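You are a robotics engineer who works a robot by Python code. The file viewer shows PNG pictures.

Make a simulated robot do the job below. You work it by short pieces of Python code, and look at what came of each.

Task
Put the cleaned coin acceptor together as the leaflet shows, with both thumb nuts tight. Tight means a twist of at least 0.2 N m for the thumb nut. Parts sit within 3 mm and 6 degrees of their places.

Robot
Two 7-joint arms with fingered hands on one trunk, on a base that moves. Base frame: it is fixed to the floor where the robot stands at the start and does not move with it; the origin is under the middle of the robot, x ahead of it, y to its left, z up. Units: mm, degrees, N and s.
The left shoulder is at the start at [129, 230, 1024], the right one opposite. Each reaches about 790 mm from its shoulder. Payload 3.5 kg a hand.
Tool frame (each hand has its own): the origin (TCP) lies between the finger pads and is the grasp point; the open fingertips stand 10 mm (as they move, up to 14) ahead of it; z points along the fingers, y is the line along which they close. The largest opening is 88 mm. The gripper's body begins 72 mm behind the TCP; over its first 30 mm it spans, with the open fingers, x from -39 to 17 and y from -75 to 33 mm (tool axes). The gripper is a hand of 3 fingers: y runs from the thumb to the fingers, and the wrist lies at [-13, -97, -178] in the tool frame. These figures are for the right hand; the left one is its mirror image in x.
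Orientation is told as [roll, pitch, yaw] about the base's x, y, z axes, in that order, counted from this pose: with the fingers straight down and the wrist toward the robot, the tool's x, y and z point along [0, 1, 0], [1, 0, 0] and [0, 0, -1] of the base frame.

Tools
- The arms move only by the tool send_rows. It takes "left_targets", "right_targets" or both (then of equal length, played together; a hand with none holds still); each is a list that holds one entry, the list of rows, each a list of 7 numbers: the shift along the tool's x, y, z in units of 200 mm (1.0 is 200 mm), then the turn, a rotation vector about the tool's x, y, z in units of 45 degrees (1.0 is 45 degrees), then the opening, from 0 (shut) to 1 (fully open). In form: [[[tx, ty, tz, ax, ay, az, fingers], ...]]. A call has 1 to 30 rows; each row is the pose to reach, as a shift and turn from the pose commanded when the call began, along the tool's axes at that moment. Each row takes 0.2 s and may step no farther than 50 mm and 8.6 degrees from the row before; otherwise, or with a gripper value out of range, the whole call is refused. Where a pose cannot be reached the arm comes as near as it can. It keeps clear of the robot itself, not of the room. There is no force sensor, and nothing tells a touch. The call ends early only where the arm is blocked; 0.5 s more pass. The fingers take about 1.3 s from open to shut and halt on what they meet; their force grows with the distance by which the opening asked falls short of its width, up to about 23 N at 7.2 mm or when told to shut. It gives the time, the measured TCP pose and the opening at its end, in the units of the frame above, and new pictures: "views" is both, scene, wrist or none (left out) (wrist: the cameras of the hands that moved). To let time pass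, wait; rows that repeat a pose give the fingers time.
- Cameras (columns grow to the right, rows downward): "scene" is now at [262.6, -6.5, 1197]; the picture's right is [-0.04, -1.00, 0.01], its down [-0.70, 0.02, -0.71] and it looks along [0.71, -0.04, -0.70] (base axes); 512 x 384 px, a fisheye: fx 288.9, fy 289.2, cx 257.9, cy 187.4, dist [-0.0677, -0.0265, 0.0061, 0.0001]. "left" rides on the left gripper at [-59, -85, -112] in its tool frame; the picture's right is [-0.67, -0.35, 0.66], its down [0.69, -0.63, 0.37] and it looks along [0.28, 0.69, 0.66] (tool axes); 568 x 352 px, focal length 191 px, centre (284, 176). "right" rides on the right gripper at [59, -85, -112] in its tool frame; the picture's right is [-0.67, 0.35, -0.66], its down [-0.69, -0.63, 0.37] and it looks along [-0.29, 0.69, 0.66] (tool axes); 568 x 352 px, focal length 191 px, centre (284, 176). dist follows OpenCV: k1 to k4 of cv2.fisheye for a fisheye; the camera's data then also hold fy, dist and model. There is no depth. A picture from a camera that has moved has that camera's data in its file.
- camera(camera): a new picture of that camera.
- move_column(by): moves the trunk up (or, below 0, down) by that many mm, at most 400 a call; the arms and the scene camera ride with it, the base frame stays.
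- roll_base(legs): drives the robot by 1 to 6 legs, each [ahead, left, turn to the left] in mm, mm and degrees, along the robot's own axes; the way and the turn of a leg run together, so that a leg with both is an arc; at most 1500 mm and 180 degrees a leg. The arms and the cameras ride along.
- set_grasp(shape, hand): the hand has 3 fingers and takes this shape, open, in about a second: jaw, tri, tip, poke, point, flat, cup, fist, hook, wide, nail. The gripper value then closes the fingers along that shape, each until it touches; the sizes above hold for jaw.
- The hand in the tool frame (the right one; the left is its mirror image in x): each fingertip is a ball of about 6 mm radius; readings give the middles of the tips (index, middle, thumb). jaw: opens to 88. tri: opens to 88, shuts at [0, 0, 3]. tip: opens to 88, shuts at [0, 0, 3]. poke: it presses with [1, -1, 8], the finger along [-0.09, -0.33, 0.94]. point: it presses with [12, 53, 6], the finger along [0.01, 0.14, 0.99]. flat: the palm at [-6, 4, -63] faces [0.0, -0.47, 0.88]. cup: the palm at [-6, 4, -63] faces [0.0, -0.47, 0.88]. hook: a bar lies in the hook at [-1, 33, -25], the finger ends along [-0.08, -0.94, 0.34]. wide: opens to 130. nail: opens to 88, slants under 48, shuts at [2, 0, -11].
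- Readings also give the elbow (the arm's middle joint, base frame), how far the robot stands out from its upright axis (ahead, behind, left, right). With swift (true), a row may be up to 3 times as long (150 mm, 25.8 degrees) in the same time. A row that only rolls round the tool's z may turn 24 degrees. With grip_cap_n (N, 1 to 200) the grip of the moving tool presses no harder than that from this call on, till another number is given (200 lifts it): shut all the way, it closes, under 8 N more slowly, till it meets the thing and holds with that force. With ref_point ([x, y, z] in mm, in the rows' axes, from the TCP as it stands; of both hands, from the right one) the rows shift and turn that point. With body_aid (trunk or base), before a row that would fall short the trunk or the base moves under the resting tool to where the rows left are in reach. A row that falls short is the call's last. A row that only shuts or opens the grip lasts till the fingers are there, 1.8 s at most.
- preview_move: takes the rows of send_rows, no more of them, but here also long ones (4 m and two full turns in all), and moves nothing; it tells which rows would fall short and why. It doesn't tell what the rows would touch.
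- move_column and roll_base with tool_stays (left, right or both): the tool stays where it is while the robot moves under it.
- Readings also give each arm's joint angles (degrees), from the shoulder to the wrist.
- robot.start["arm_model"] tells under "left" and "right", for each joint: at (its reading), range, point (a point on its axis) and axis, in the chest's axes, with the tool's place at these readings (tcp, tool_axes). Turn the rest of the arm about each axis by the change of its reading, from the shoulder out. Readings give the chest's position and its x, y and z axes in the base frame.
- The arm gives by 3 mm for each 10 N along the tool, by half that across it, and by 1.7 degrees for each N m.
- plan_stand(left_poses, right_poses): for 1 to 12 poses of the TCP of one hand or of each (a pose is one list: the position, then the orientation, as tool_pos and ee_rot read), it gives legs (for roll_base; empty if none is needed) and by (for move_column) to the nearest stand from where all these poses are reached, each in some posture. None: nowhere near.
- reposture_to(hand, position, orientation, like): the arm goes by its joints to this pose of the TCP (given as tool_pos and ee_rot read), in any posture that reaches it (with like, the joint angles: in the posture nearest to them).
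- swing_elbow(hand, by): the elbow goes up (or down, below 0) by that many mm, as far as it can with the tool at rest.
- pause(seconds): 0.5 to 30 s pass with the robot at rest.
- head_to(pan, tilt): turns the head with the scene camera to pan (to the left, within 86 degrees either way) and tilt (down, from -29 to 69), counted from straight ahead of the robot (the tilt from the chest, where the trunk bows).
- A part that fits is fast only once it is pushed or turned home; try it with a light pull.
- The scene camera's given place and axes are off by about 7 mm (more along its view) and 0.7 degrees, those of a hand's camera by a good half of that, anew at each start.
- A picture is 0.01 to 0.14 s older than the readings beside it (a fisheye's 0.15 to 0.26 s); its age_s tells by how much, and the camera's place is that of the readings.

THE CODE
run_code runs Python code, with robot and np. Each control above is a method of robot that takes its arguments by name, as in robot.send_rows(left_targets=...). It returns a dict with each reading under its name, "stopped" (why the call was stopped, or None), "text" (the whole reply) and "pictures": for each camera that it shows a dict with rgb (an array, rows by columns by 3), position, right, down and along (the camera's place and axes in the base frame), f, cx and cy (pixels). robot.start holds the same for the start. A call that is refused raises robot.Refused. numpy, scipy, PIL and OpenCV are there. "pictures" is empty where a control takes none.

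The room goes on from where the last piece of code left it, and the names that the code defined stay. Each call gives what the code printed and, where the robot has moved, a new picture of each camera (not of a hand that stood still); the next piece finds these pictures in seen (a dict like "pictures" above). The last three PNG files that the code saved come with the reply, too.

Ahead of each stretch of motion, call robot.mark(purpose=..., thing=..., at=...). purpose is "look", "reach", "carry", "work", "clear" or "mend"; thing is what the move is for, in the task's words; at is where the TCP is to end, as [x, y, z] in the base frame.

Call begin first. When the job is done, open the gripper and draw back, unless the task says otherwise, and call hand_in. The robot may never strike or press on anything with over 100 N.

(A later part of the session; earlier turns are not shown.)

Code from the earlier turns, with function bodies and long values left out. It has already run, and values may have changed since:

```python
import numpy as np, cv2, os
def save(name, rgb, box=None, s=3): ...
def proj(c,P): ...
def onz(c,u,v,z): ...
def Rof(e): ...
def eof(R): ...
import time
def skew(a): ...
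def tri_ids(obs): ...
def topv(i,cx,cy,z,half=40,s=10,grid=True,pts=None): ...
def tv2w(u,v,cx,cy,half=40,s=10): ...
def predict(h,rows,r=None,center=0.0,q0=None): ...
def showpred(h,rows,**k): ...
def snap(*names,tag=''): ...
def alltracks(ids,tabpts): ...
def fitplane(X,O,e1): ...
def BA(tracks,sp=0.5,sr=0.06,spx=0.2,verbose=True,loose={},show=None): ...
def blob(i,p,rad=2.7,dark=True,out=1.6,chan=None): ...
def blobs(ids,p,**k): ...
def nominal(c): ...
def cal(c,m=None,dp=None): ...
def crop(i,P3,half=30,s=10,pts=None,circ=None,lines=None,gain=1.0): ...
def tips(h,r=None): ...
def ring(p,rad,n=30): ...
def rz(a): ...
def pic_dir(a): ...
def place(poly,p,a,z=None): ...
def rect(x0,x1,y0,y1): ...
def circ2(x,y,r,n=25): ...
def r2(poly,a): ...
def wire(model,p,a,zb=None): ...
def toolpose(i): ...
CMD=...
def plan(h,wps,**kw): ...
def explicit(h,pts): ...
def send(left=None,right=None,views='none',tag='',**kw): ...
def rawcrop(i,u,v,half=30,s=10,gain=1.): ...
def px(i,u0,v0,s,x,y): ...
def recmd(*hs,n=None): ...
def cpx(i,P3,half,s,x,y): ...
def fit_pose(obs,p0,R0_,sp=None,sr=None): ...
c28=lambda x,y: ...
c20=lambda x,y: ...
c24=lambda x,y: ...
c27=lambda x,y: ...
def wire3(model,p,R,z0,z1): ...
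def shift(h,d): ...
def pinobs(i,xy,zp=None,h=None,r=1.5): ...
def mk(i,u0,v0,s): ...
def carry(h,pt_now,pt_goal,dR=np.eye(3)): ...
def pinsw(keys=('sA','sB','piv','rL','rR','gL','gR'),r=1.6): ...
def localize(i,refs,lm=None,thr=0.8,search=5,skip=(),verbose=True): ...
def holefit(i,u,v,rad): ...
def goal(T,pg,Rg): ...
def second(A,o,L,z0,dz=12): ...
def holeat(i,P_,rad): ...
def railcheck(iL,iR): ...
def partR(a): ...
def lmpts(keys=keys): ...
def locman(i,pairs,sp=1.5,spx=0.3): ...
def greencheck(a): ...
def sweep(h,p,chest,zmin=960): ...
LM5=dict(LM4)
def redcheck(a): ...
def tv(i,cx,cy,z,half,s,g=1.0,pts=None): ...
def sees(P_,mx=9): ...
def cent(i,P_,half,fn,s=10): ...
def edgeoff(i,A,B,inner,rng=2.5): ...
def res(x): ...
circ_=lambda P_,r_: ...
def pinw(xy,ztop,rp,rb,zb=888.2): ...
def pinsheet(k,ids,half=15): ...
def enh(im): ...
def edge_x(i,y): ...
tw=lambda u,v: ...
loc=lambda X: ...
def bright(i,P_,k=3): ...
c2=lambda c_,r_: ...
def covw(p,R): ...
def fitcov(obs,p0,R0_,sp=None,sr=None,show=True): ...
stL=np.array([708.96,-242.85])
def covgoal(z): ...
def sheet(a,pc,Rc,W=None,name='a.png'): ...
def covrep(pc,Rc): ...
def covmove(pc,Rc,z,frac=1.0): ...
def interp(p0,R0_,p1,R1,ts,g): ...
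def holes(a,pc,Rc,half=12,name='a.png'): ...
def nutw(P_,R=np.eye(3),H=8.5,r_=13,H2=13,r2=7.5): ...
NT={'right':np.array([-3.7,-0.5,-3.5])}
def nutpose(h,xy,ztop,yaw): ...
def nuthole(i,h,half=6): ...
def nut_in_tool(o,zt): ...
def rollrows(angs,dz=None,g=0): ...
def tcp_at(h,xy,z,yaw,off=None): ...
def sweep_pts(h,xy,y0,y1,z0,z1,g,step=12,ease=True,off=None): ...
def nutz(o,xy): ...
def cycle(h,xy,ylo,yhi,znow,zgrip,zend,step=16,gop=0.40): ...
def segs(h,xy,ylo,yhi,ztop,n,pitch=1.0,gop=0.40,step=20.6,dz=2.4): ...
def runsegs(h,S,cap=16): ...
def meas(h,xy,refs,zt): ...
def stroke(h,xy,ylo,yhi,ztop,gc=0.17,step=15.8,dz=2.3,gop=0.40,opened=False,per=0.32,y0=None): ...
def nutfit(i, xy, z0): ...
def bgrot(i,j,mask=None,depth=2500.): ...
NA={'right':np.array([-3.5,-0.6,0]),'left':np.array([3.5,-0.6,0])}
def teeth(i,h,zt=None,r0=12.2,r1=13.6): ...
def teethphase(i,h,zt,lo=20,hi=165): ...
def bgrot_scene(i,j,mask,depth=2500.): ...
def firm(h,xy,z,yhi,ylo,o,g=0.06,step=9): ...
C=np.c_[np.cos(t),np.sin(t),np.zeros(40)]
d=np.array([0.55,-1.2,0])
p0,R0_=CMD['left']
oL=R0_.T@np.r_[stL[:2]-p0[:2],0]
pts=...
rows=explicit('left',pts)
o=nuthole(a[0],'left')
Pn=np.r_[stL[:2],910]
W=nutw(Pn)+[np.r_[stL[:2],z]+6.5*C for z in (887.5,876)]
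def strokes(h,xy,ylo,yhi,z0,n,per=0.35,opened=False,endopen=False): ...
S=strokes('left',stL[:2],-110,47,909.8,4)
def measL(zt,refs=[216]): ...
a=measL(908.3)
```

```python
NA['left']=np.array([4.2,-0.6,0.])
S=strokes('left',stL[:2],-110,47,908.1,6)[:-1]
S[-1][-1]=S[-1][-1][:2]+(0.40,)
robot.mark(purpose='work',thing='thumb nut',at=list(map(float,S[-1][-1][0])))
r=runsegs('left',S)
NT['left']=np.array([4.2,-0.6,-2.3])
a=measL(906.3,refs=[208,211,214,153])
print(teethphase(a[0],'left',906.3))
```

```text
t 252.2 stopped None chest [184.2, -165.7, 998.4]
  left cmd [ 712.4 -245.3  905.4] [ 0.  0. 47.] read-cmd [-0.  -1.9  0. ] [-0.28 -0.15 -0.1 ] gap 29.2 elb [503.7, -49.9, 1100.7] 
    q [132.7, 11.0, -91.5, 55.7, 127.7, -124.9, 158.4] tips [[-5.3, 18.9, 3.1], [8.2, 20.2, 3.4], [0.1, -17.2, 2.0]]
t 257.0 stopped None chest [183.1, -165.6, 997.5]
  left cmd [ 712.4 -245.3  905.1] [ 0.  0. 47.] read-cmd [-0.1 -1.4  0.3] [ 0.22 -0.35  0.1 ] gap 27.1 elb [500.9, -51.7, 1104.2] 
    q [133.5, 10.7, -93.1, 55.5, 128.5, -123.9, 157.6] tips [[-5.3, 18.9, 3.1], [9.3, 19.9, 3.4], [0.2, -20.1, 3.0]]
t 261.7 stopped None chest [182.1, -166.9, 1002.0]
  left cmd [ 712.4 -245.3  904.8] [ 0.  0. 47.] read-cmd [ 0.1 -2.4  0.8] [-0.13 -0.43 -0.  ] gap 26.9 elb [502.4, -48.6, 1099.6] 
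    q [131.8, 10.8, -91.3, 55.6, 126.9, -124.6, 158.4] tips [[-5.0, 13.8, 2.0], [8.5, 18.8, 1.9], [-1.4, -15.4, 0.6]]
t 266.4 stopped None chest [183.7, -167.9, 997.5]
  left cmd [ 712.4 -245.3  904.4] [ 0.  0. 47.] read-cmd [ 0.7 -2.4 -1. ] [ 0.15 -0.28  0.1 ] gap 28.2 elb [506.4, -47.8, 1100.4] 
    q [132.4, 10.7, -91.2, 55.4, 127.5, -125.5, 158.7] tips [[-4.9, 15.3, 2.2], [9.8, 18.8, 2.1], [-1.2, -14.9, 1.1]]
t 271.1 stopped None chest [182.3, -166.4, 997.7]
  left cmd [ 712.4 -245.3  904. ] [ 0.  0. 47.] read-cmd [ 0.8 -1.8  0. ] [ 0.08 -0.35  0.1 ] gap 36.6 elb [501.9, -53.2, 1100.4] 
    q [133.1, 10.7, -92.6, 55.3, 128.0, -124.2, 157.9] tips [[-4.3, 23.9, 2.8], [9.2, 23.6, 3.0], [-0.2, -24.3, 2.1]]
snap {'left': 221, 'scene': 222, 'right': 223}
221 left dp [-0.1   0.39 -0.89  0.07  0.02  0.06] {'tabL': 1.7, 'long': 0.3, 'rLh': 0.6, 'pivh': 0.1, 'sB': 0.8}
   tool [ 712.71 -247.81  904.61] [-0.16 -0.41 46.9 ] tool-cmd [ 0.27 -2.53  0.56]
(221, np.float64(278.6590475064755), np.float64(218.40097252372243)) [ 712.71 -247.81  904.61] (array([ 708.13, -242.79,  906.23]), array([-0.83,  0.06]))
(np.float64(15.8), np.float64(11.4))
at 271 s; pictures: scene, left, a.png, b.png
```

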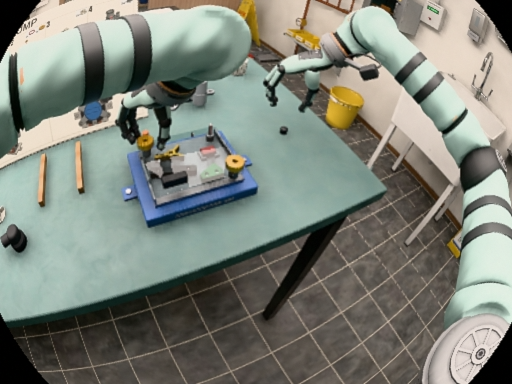

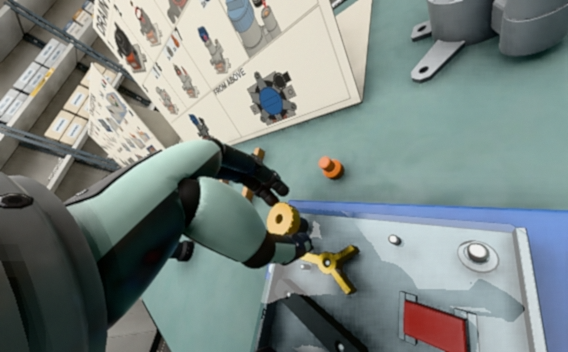

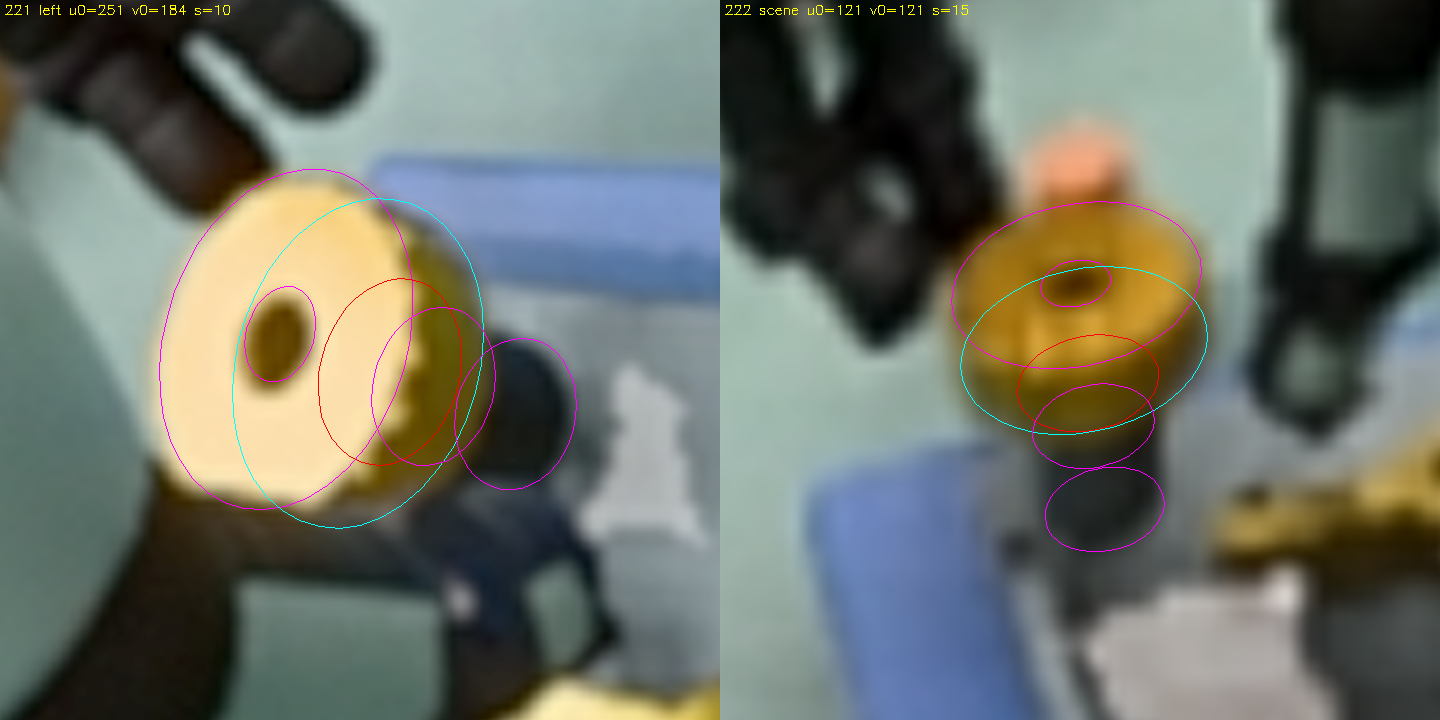

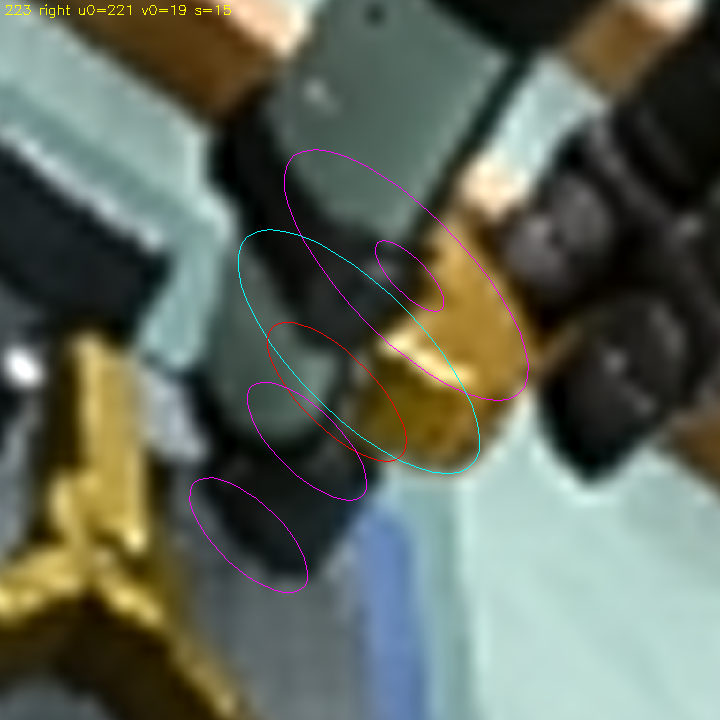

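```python
def tcp_at(h,xy,z,yaw,off=None):
    R=Rof([0,0,yaw]); o=NT[h] if off is None else off
    b=np.array([0,1.9*np.clip((yaw+110)/157,0,1)]) if h=='left' else np.zeros(2)
    return np.r_[np.asarray(xy)-(R@np.r_[o[0],o[1],0])[:2]+b,z],R
z=906.2-2.3
F0=[tcp_at('left',stL[:2],z-0.1,46.6,NA['left'])+(0.17,),tcp_at('left',stL[:2],z-0.2,41,NA['left'])+(0.17,)]+sweep_pts('left',stL[:2],41,-110,z-0.2,z-0.5,0.17,15.8,off=NA['left'])
sv=CMD['left']; CMD['left']=F0[-1][:2]; S=strokes('left',stL[:2],-110,47,905.9,2,per=0.25)[:-1]; CMD['left']=sv
S=[F0]+S; S[-1][-1]=S[-1][-1][:2]+(0.40,)
robot.mark(purpose='work',thing='thumb nut',at=list(map(float,S[-1][-1][0])))
r=runsegs('left',S)
a=measL(905.7,refs=[221])
print(teethphase(a[0],'left',905.7))
```

```text
t 275.8 stopped None chest [182.6, -167.7, 998.8]
  left cmd [ 712.4 -243.4  903.6] [ 0.  0. 47.] read-cmd [-1.9 -2.7  0.3] [-0.07 -0.07  0.2 ] gap 27.7 elb [499.0, -49.4, 1108.1] 
    q [133.8, 11.2, -94.0, 56.3, 129.0, -122.9, 157.8] tips [[-4.4, 16.2, 1.8], [9.6, 16.5, 2.4], [-1.7, -14.8, 1.2]]
t 280.6 stopped None chest [183.5, -165.1, 998.2]
  left cmd [ 712.4 -243.4  903.4] [ 0.  0. 47.] read-cmd [-0.  -0.7  0.2] [-0.07 -0.07  0.2 ] gap 37.0 elb [499.9, -45.1, 1107.3] 
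    q [134.1, 11.2, -94.9, 55.9, 129.2, -122.0, 156.8] tips [[-5.5, 24.1, 3.0], [9.4, 23.8, 2.5], [-0.5, -24.8, 2.2]]
snap {'left': 224, 'scene': 225, 'right': 226}
224 left dp [ 0.1  -0.39 -0.67  0.04  0.01  0.04] {'tabL': 0.4, 'long': 0.1, 'bBL': 0.5, 'rLh': 1.4, 'pivh': 0.4, 'sB': 0.5}
   tool [ 712.76 -244.76  904.19] [-0.14 -0.04 47.01] tool-cmd [ 0.32 -1.39  0.84]
(224, np.float64(281.3774417952324), np.float64(219.03455380968958)) [ 712.76 -244.76  904.19] (array([ 708.16, -242.8 ,  905.92]), array([-0.8 ,  0.05]))
(np.float64(11.9), np.float64(7.9))
at 281 s; pictures: scene, left, a.png, b.png
```

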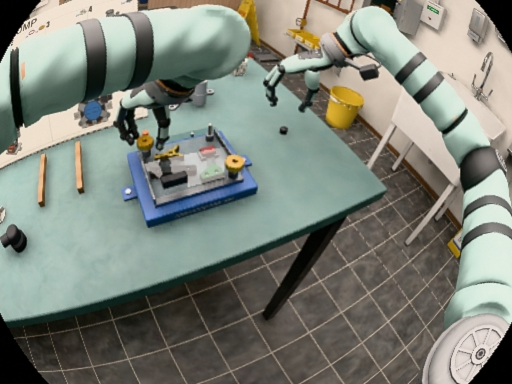

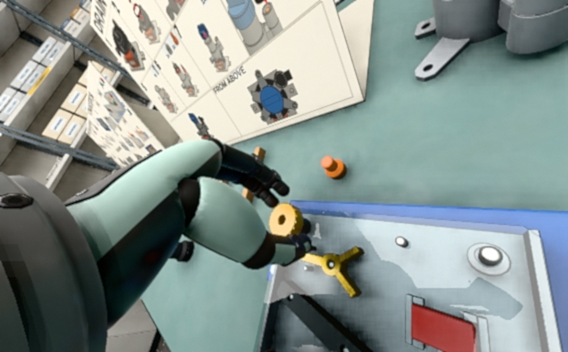

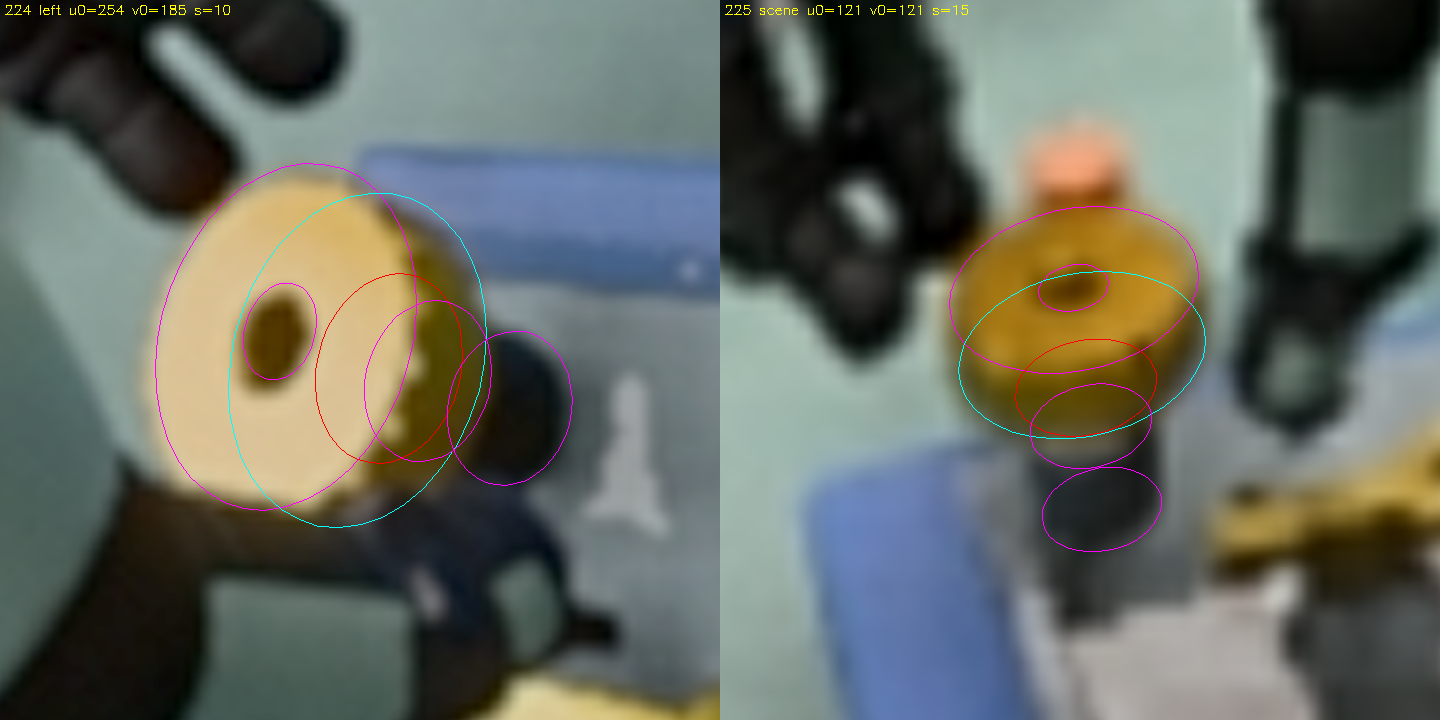

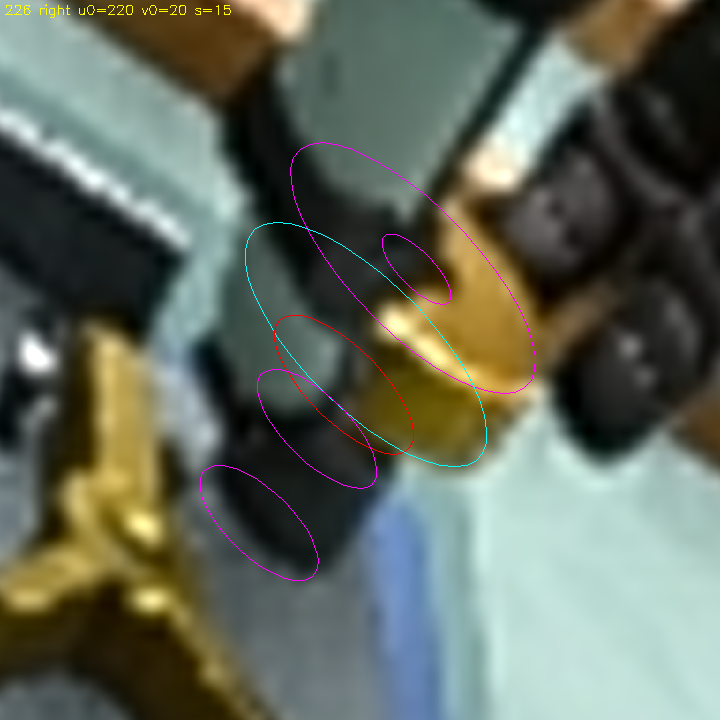

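```python
oF=np.array([-0.5,-0.8,0]); z=903.3
pts=[tcp_at('left',stL[:2],z,47,oF)+(0.34,)]+firm('left',stL[:2],z,47,-3,oF,g=0.06)
robot.mark(purpose='work',thing='thumb nut',at=list(map(float,pts[-1][0])))
r=send(left=explicit('left',pts),grip_cap_n=200)
time.sleep(0.3); aL=snap('left','scene'); 
NT['left']=np.array([0.5,-0.8,-2.3])
print(toolpose(aL[0])[0],eof(toolpose(aL[0])[1]),teethphase(aL[0],'left',905.7))
Pn=np.r_[stL[:2],905.7]; W=nutw(Pn)
localize(aL[1],[210,166],LM5,skip=('stL','knob'),verbose=False)
save('a.png',np.hstack([crop(aL[0],Pn-[0,0,10],36,10,lines=W,gain=1.3),crop(aL[1],Pn-[0,0,10],24,15,lines=W)]),None,1)
```

```text
t 282.6 stopped None chest [182.5, -164.3, 999.4]
  left cmd [ 709.8 -241.1  903.3] [-0.  0. -3.] read-cmd [-1.9 -0.9 -0.5] [ 0.29 -0.12  0.  ] gap 18.8 elb [533.5, 52.1, 1080.6] 
    q [122.3, 29.0, -78.6, 84.2, 97.8, -98.6, 110.8] tips [[-3.9, 14.7, 3.1], [9.6, 11.6, 1.7], [-3.9, -14.8, 1.9]]
snap {'left': 227, 'scene': 228}
[ 707.9  -242.22  902.76] [ 0.28 -0.2  -3.  ] (np.float64(16.0), np.float64(6.5))
at 283 s; pictures: scene, left, a.png
```

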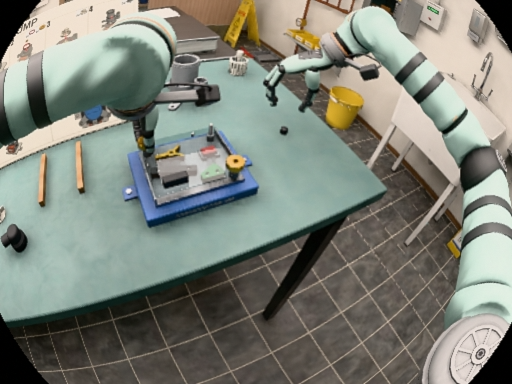

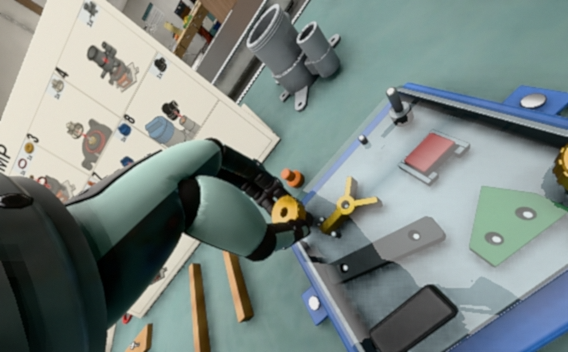

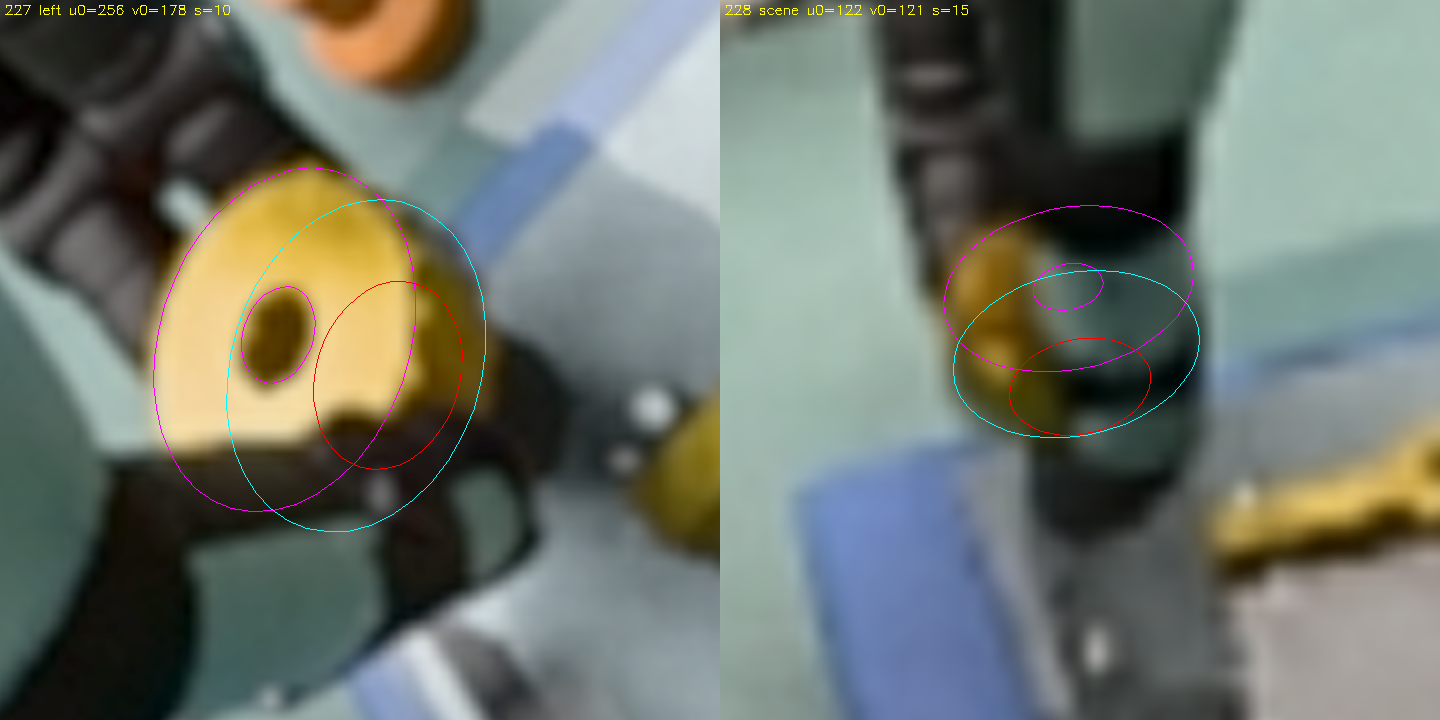

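```python
pts=sweep_pts('left',stL[:2],-3,-53,z,z-0.1,0.06,9,off=oF)
robot.mark(purpose='work',thing='thumb nut',at=list(map(float,pts[-1][0])))
r=send(left=explicit('left',pts),grip_cap_n=200)
time.sleep(0.3); aL2=snap('left','scene'); 
print(toolpose(aL2[0])[0],eof(toolpose(aL2[0])[1]),teethphase(aL2[0],'left',905.7))
localize(aL2[1],[210,166],LM5,skip=('stL','knob'),verbose=False)
save('a.png',np.hstack([crop(aL2[0],Pn-[0,0,10],36,10,lines=W,gain=1.3),crop(aL2[1],Pn-[0,0,10],24,15,lines=W)]),None,1)
```

```text
t 284.3 stopped None chest [183.2, -163.9, 998.2]
  left cmd [ 709.8 -242.5  903.2] [  0.   0. -53.] read-cmd [0.4 1.2 0.3] [-0.1 -0.2  0.7] gap 18.1 elb [538.8, 100.5, 1024.2] 
    q [108.4, 34.1, -62.0, 83.0, 100.6, -79.3, 43.4] tips [[-4.6, 16.8, 2.8], [9.8, 11.3, 2.4], [-0.4, -15.1, 2.2]]
snap {'left': 229, 'scene': 230}
[ 710.29 -241.26  903.47] [  0.11  -0.25 -52.34] (np.float64(0.5), np.float64(3.7))
at 284 s; pictures: scene, left, a.png
```

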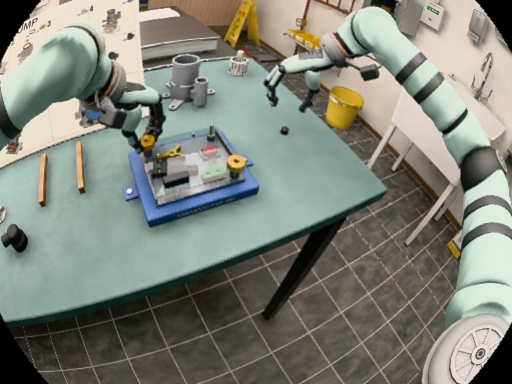

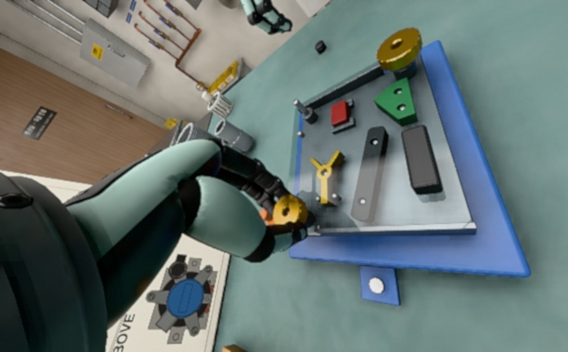

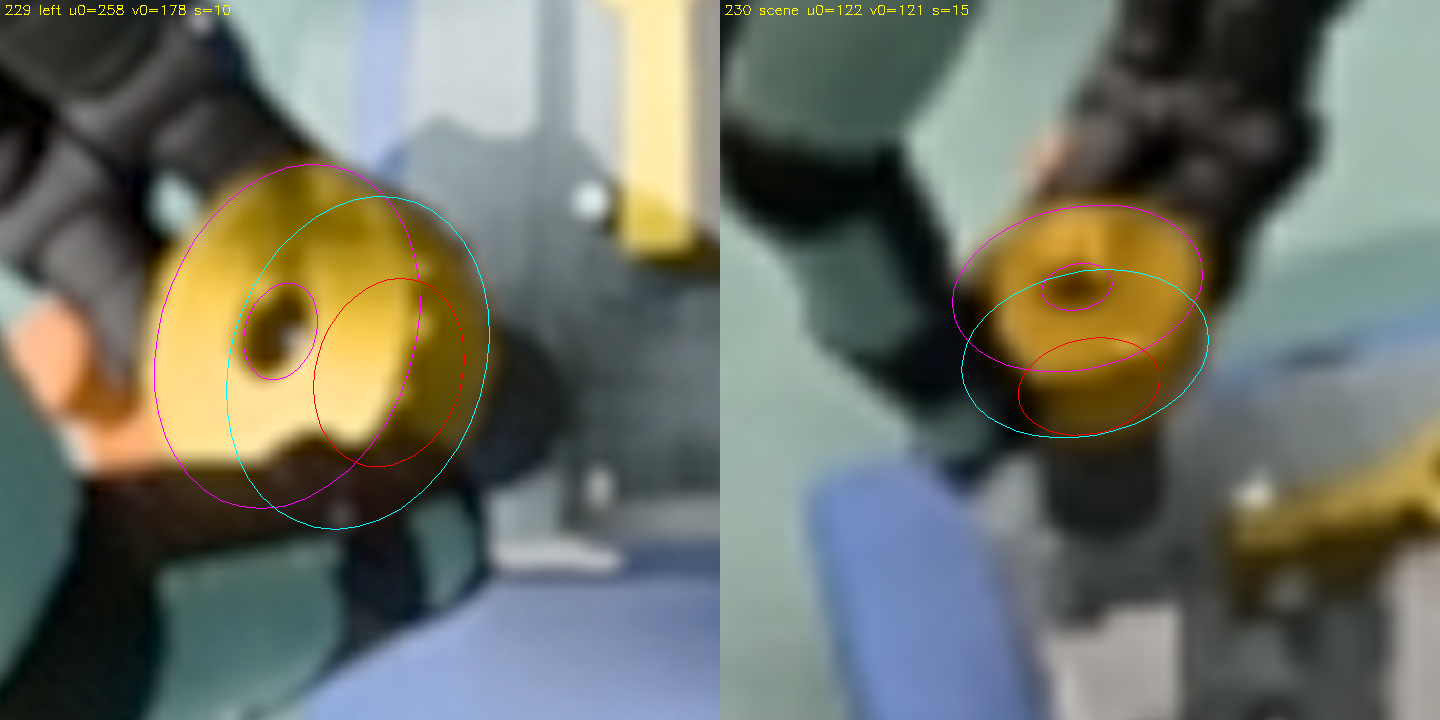

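```python
pts=sweep_pts('left',stL[:2],-53,-78,z-0.1,z-0.1,0.06,7,off=oF)
robot.mark(purpose='work',thing='thumb nut',at=list(map(float,pts[-1][0])))
r=send(left=explicit('left',pts),grip_cap_n=200)
time.sleep(0.3); aL3=snap('left','scene'); 
print(toolpose(aL3[0])[0],eof(toolpose(aL3[0])[1]),teethphase(aL3[0],'left',905.7))
localize(aL3[1],[210,166],LM5,skip=('stL','knob'),verbose=False)
save('a.png',np.hstack([crop(aL3[0],Pn-[0,0,10],36,10,lines=W,gain=1.3),crop(aL3[1],Pn-[0,0,10],24,15,lines=W)]),None,1)
```

```text
t 285.6 stopped None chest [186.2, -166.5, 997.6]
  left cmd [ 709.6 -243.1  903.2] [  0.   0. -78.] read-cmd [ 3.6 -2.7 -1.3] [-0.01 -0.41  0.3 ] gap 14.7 elb [544.7, 83.8, 1005.2] 
    q [105.5, 29.6, -54.3, 71.5, 116.0, -84.4, 8.8] tips [[-1.5, 11.9, 2.5], [8.5, 9.3, 1.7], [8.9, 2.0, -4.7]]
snap {'left': 231, 'scene': 232}
[ 713.34 -245.9   901.88] [  0.32  -0.13 -77.69] (np.float64(2.5), np.float64(0.6))
at 286 s; pictures: scene, left, a.png
```

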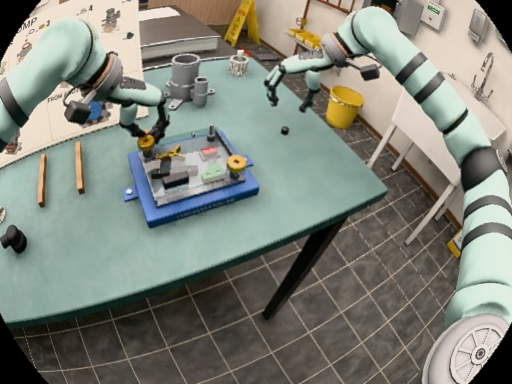

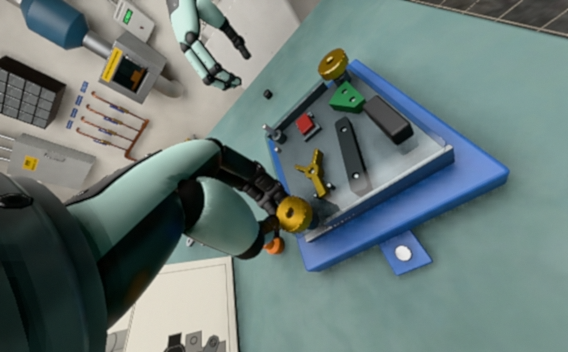

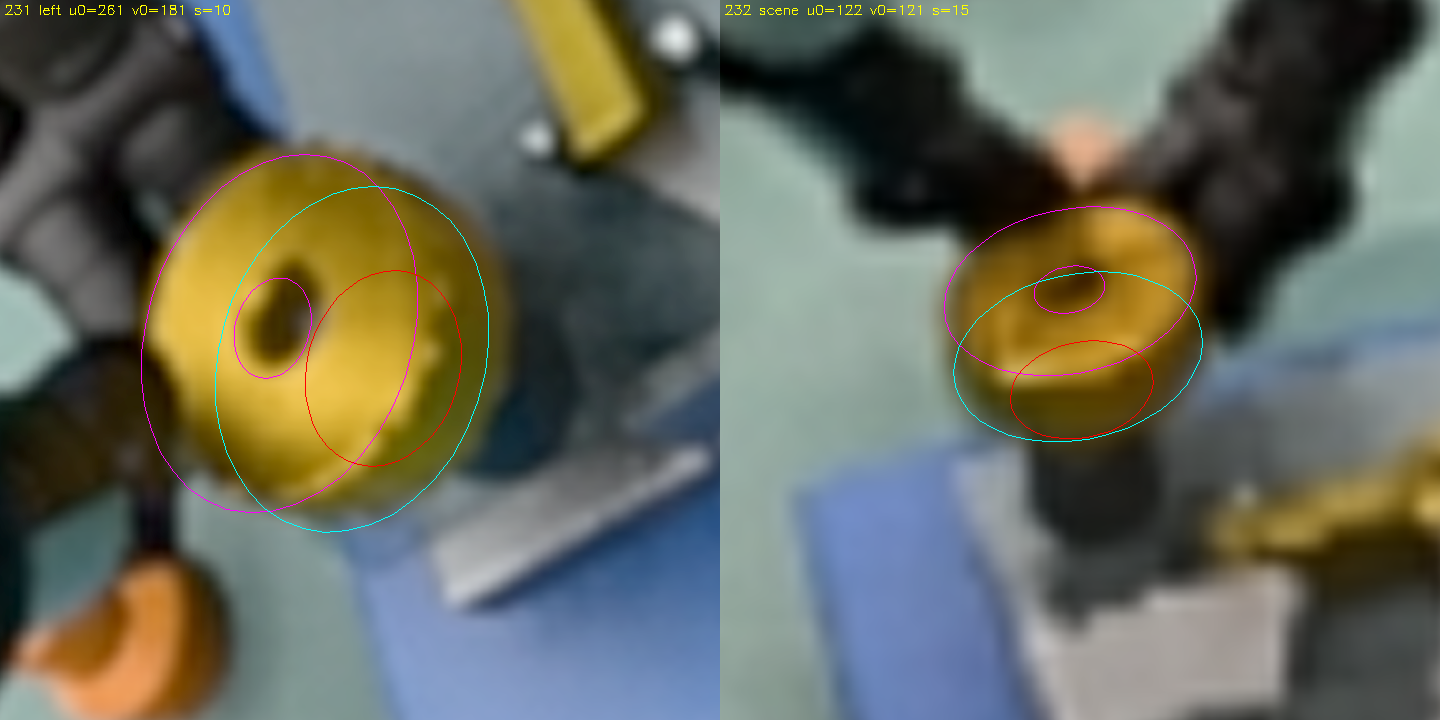

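```python
p0,R0_=CMD['left']
oG=np.array([1.5,-0.8,0]); z=903.2
pts=[(p0+R0_@[9,3,0],R0_,0.06),(p0+R0_@[12,3,-1],R0_,0.44)]
pA,RA=tcp_at('left',stL[:2],z+1,-66,np.array([-3,-0.8,0]))
pts+=[(pA,RA,0.44)]+sweep_pts('left',stL[:2],-66,40,z+0.5,z,0.42,23.9,off=oG)
robot.mark(purpose='mend',thing='thumb nut',at=list(map(float,pts[-1][0])))
r=send(left=explicit('left',pts))
NT['left']=np.array([2.0,-0.8,-2.3])
a=measL(905.6,refs=[221,224])
print(teethphase(a[0],'left',905.6))
```

```text
Traceback (most recent call last):
  File "code177", line 7, in <module>
    r=send(left=explicit('left',pts))
  File "code32", line 13, in send
    r=keep(robot.send_rows(views=views,**a,**kw),tag)
           ~~~~~~~~~~~~~~~^^^^^^^^^^^^^^^^^^^^^^
Refused: row 3 steps farther than a row can; nothing moved
at 286 s; pictures: scene
```

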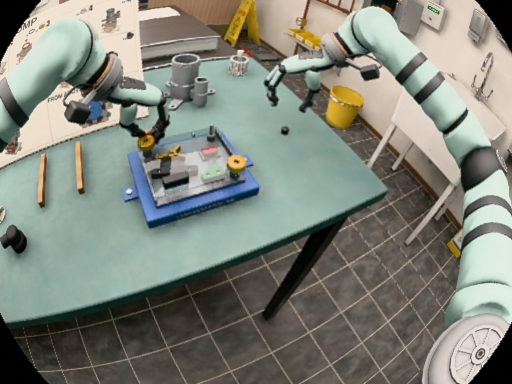

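```python
pts=[(p0+R0_@[9,3,0],R0_,0.06),(p0+R0_@[12,3,-1],R0_,0.25),(p0+R0_@[12,3,-1],R0_,0.44)]
pA,RA=tcp_at('left',stL[:2],z+1,-70,np.array([-2,-0.8,0]))
pts+=[(pA,RA,0.44),tcp_at('left',stL[:2],z+0.5,-62,oG)+(0.44,)]+sweep_pts('left',stL[:2],-62,40,z+0.5,z,0.42,23.9,off=oG)
robot.mark(purpose='mend',thing='thumb nut',at=list(map(float,pts[-1][0])))
r=send(left=explicit('left',pts))
NT['left']=np.array([2.0,-0.8,-2.3])
a=measL(905.6,refs=[221,224])
print(teethphase(a[0],'left',905.6))
```

```text
t 288.7 stopped None chest [183.7, -165.5, 998.4]
  left cmd [ 710.5 -241.7  903.2] [ 0.  0. 40.] read-cmd [ 0.4 -0.3 -0.5] [-0.14  0.01  0.  ] gap 37.3 elb [506.6, -29.6, 1109.0] 
    q [133.1, 15.0, -92.5, 63.0, 123.6, -118.5, 152.2] tips [[-5.1, 24.0, 4.1], [8.9, 23.7, 3.4], [0.0, -24.9, 1.9]]
snap {'left': 233, 'scene': 234, 'right': 235}
233 left dp [-0.12  0.18 -1.54  0.05 -0.01  0.05] {'tabL': 0.5, 'long': 0.1, 'rLh': 2.0, 'sB': 0.7}
   tool [ 710.31 -243.1   903.78] [-0.1  -0.   39.91] tool-cmd [-0.23 -1.43  0.58]
(233, np.float64(283.61531479460575), np.float64(216.1477240348083)) [ 710.31 -243.1   903.78] (array([ 708.13, -242.67,  905.85]), array([-0.83,  0.18]))
(np.float64(0.3), np.float64(3.2))
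at 289 s; pictures: scene, left, a.png, b.png
```

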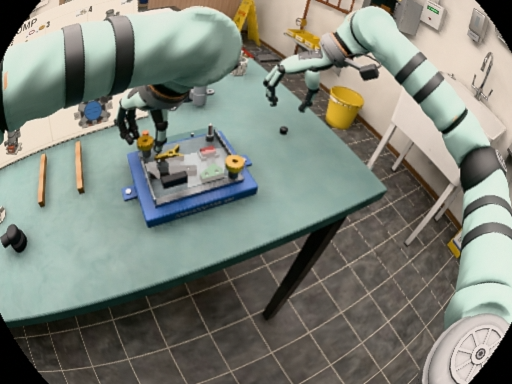

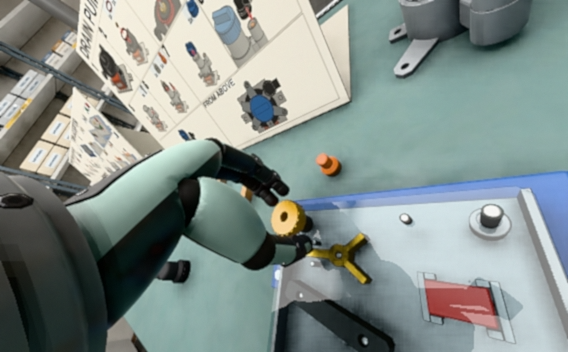

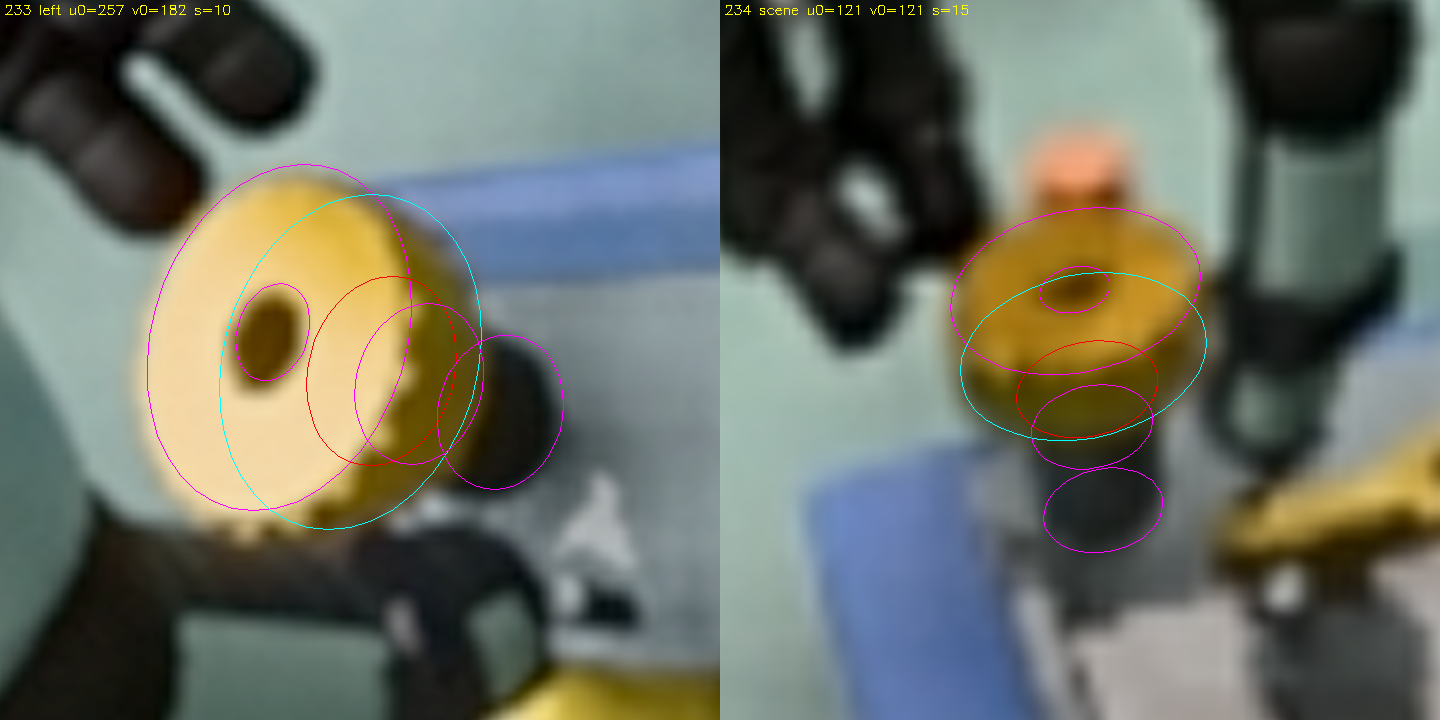

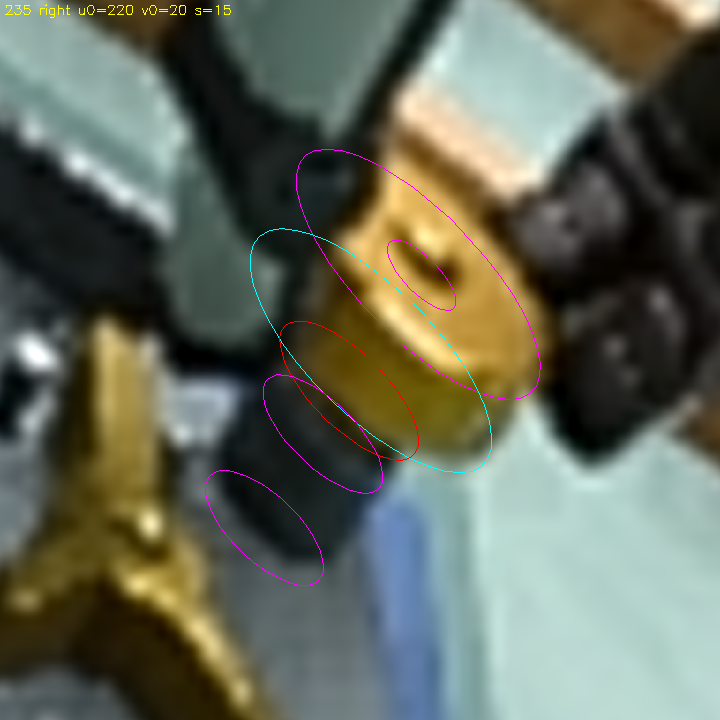

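```python
def unwrapL(i,zt=905.7):
    o=nuthole(i,'left'); c=cal(i); X=onz(c,o[1],o[2],zt)
    th=np.radians(np.arange(-260,40,0.25)); rr=np.linspace(10.5,15.5,60)
    Pz=X+np.stack([np.outer(rr,np.cos(th)),np.outer(rr,np.sin(th)),np.zeros((60,len(th)))],-1)
    uv=proj(c,Pz.reshape(-1,3)).reshape(60,len(th),2).astype(np.float32)
    im=cv2.remap(np.ascontiguousarray(c['rgb']),uv[...,0],uv[...,1],cv2.INTER_CUBIC)
    for k in range(0,1200,80): im[:8,k]=(255,0,255)
    cv2.putText(im,str(i),(4,24),0,0.6,(255,0,0),2); return im
pts=firm('left',stL[:2],z,40,12,oG,g=0.07,step=6)
robot.mark(purpose='work',thing='thumb nut',at=list(map(float,pts[-1][0])))
r=send(left=explicit('left',pts),grip_cap_n=200)
time.sleep(0.3); aL4=snap('left','scene'); 
print(toolpose(aL4[0])[0],eof(toolpose(aL4[0])[1]),teethphase(aL4[0],'left',905.7))
save('a.png',np.vstack([unwrapL(i) for i in (224,227,229,231,233,aL4[0])]),None,1.4)
```

```text
t 290.4 stopped None chest [183.9, -165.9, 998.4]
  left cmd [ 710.1 -242.7  903.2] [ 0.  0. 12.] read-cmd [ 0.7 -2.8 -1.4] [ 0.26 -0.25  0.  ] gap 15.7 elb [525.3, 25.3, 1095.3] 
    q [126.8, 24.4, -83.5, 78.3, 104.9, -106.0, 127.1] tips [[-4.5, 10.5, 2.4], [10.9, 13.2, 3.7], [-3.6, -15.0, 2.1]]
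snap {'left': 236, 'scene': 237}
[ 710.74 -245.66  901.87] [ 0.26 -0.29 11.98] (np.float64(0.1), np.float64(9.1))
at 290 s; pictures: scene, left, a.png
```

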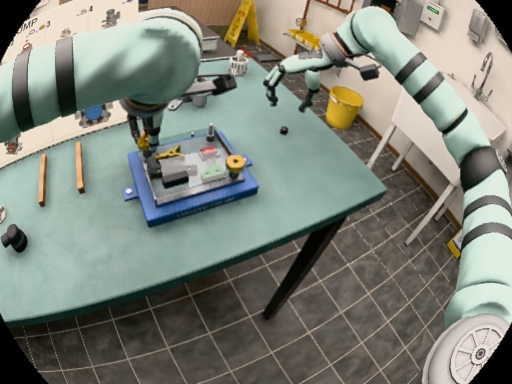

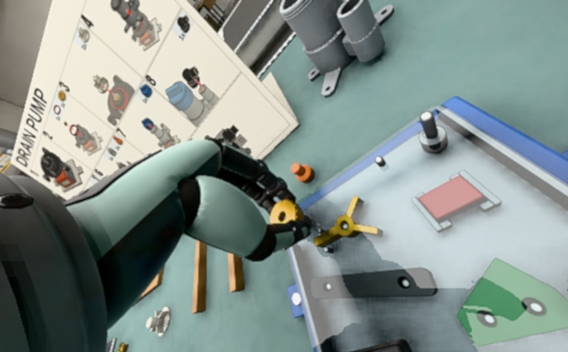

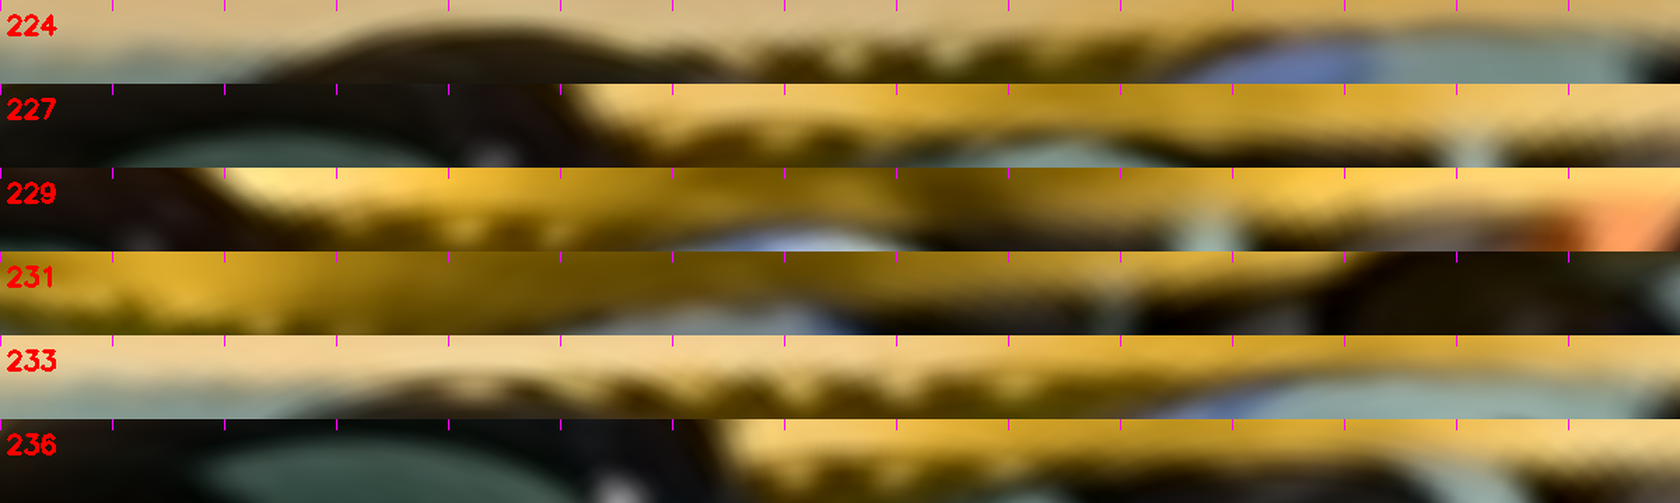

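```python
ys=np.linspace(12,-30,7)[1:]; offs=np.linspace(1.5,-1.0,5)[1:].tolist()+[-1.0,-1.0]
pts=[tcp_at('left',stL[:2],z,y,np.array([o_,-0.8,0]))+(0.07,) for y,o_ in zip(ys,offs)]
robot.mark(purpose='work',thing='thumb nut',at=list(map(float,pts[-1][0])))
r=send(left=explicit('left',pts),grip_cap_n=200)
time.sleep(0.3); aL5=snap('left','scene'); 
print(toolpose(aL5[0])[0],eof(toolpose(aL5[0])[1]),teethphase(aL5[0],'left',905.7))
save('a.png',np.vstack([unwrapL(i) for i in (227,229,233,236,aL5[0])]),None,1.4)
```

```text
t 292.1 stopped None chest [183.4, -168.7, 999.7]
  left cmd [ 710.2 -241.4  903.2] [  0.   0. -30.] read-cmd [-2.2 -7.5 -0.3] [-0.05 -0.09  0.2 ] gap 14.1 elb [540.4, 86.1, 1048.3] 
    q [114.0, 33.4, -69.3, 86.7, 93.4, -85.0, 76.1] tips [[-3.8, 10.4, 1.8], [9.1, 11.6, 2.7], [-7.9, -10.7, 1.0]]
snap {'left': 238, 'scene': 239}
[ 707.98 -249.02  902.91] [ -0.04  -0.18 -29.92] (np.float64(9.8), np.float64(3.7))
at 292 s; pictures: scene, left, a.png
```

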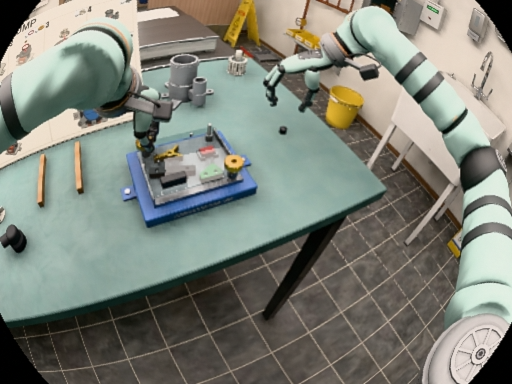

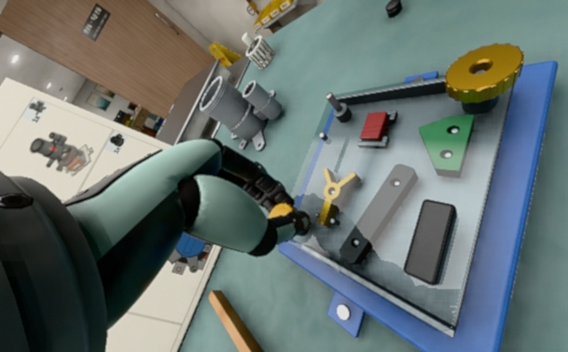

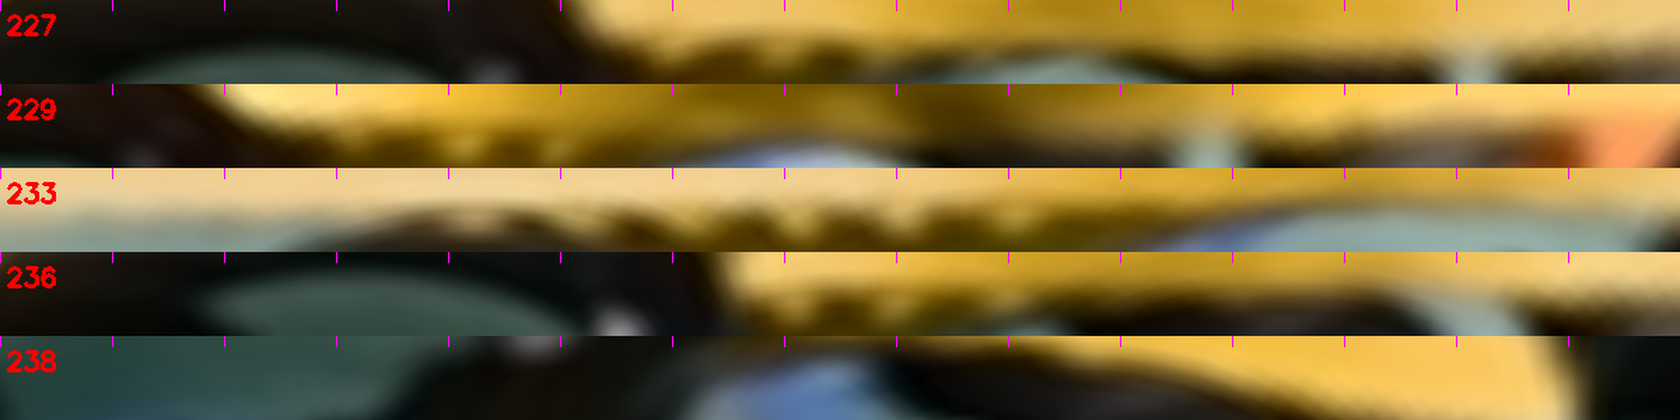

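```python
p0,R0_=CMD['left']
robot.mark(purpose='clear',thing='thumb nut',at=list(map(float,p0)))
r=send(left=explicit('left',[(p0,R0_,0.44)]))
time.sleep(0.3); aL6=snap('left','scene'); 
NT['left']=np.array([0.0,-0.8,-2.3])
print(toolpose(aL6[0])[0],eof(toolpose(aL6[0])[1]),teethphase(aL6[0],'left',905.7))
m=np.zeros((352,568),np.uint8); m[:130,:200]=255; m[:70,:330]=255
print(bgrot(aL6[0],aL5[0],m))
save('a.png',np.vstack([unwrapL(i) for i in (227,229,233,236,aL6[0])]),None,1.4)
localize(aL6[1],[210,166],LM5,skip=('stL','knob'),verbose=False); localize(aL6[0],[227,229,153,136],LM5,thr=0.7,skip=('stL','knob'))
save('b.png',np.hstack([crop(aL6[0],Pn-[0,0,10],36,10,lines=W,gain=1.3),crop(aL6[1],Pn-[0,0,10],24,15,lines=W)]),None,1)
```

```text
t 293.6 stopped None chest [183.6, -166.7, 998.6]
  left cmd [ 710.2 -241.4  903.2] [  0.   0. -30.] read-cmd [-0.2 -1.1  0.8] [0.  0.  0.2] gap 40.3 elb [538.1, 89.7, 1048.7] 
    q [113.9, 33.7, -69.2, 86.5, 93.7, -85.1, 75.5] tips [[-5.0, 26.2, 2.9], [9.0, 24.4, 2.5], [-0.1, -27.1, 1.9]]
snap {'left': 240, 'scene': 241}
[ 709.99 -242.51  903.89] [ -0.03  -0.07 -30.  ] (np.float64(0.3), np.float64(4.7))
(array([-0.18, -0.02,  0.04]), np.int64(83), np.float64(1.6498145269850966))
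240 left dp [ 0.1  -0.52  0.47  0.01 -0.01 -0.02] {'tabL': 0.0, 'long': 0.4, 'gRh': 0.0, 'rRh': 1.1, 'pivh': 1.6, 'sB': 0.2}
   tool [ 710.39 -243.08  903.72] [ -0.04  -0.09 -29.98] tool-cmd [ 0.24 -1.66  0.52]
at 294 s; pictures: scene, left, a.png, b.png
```

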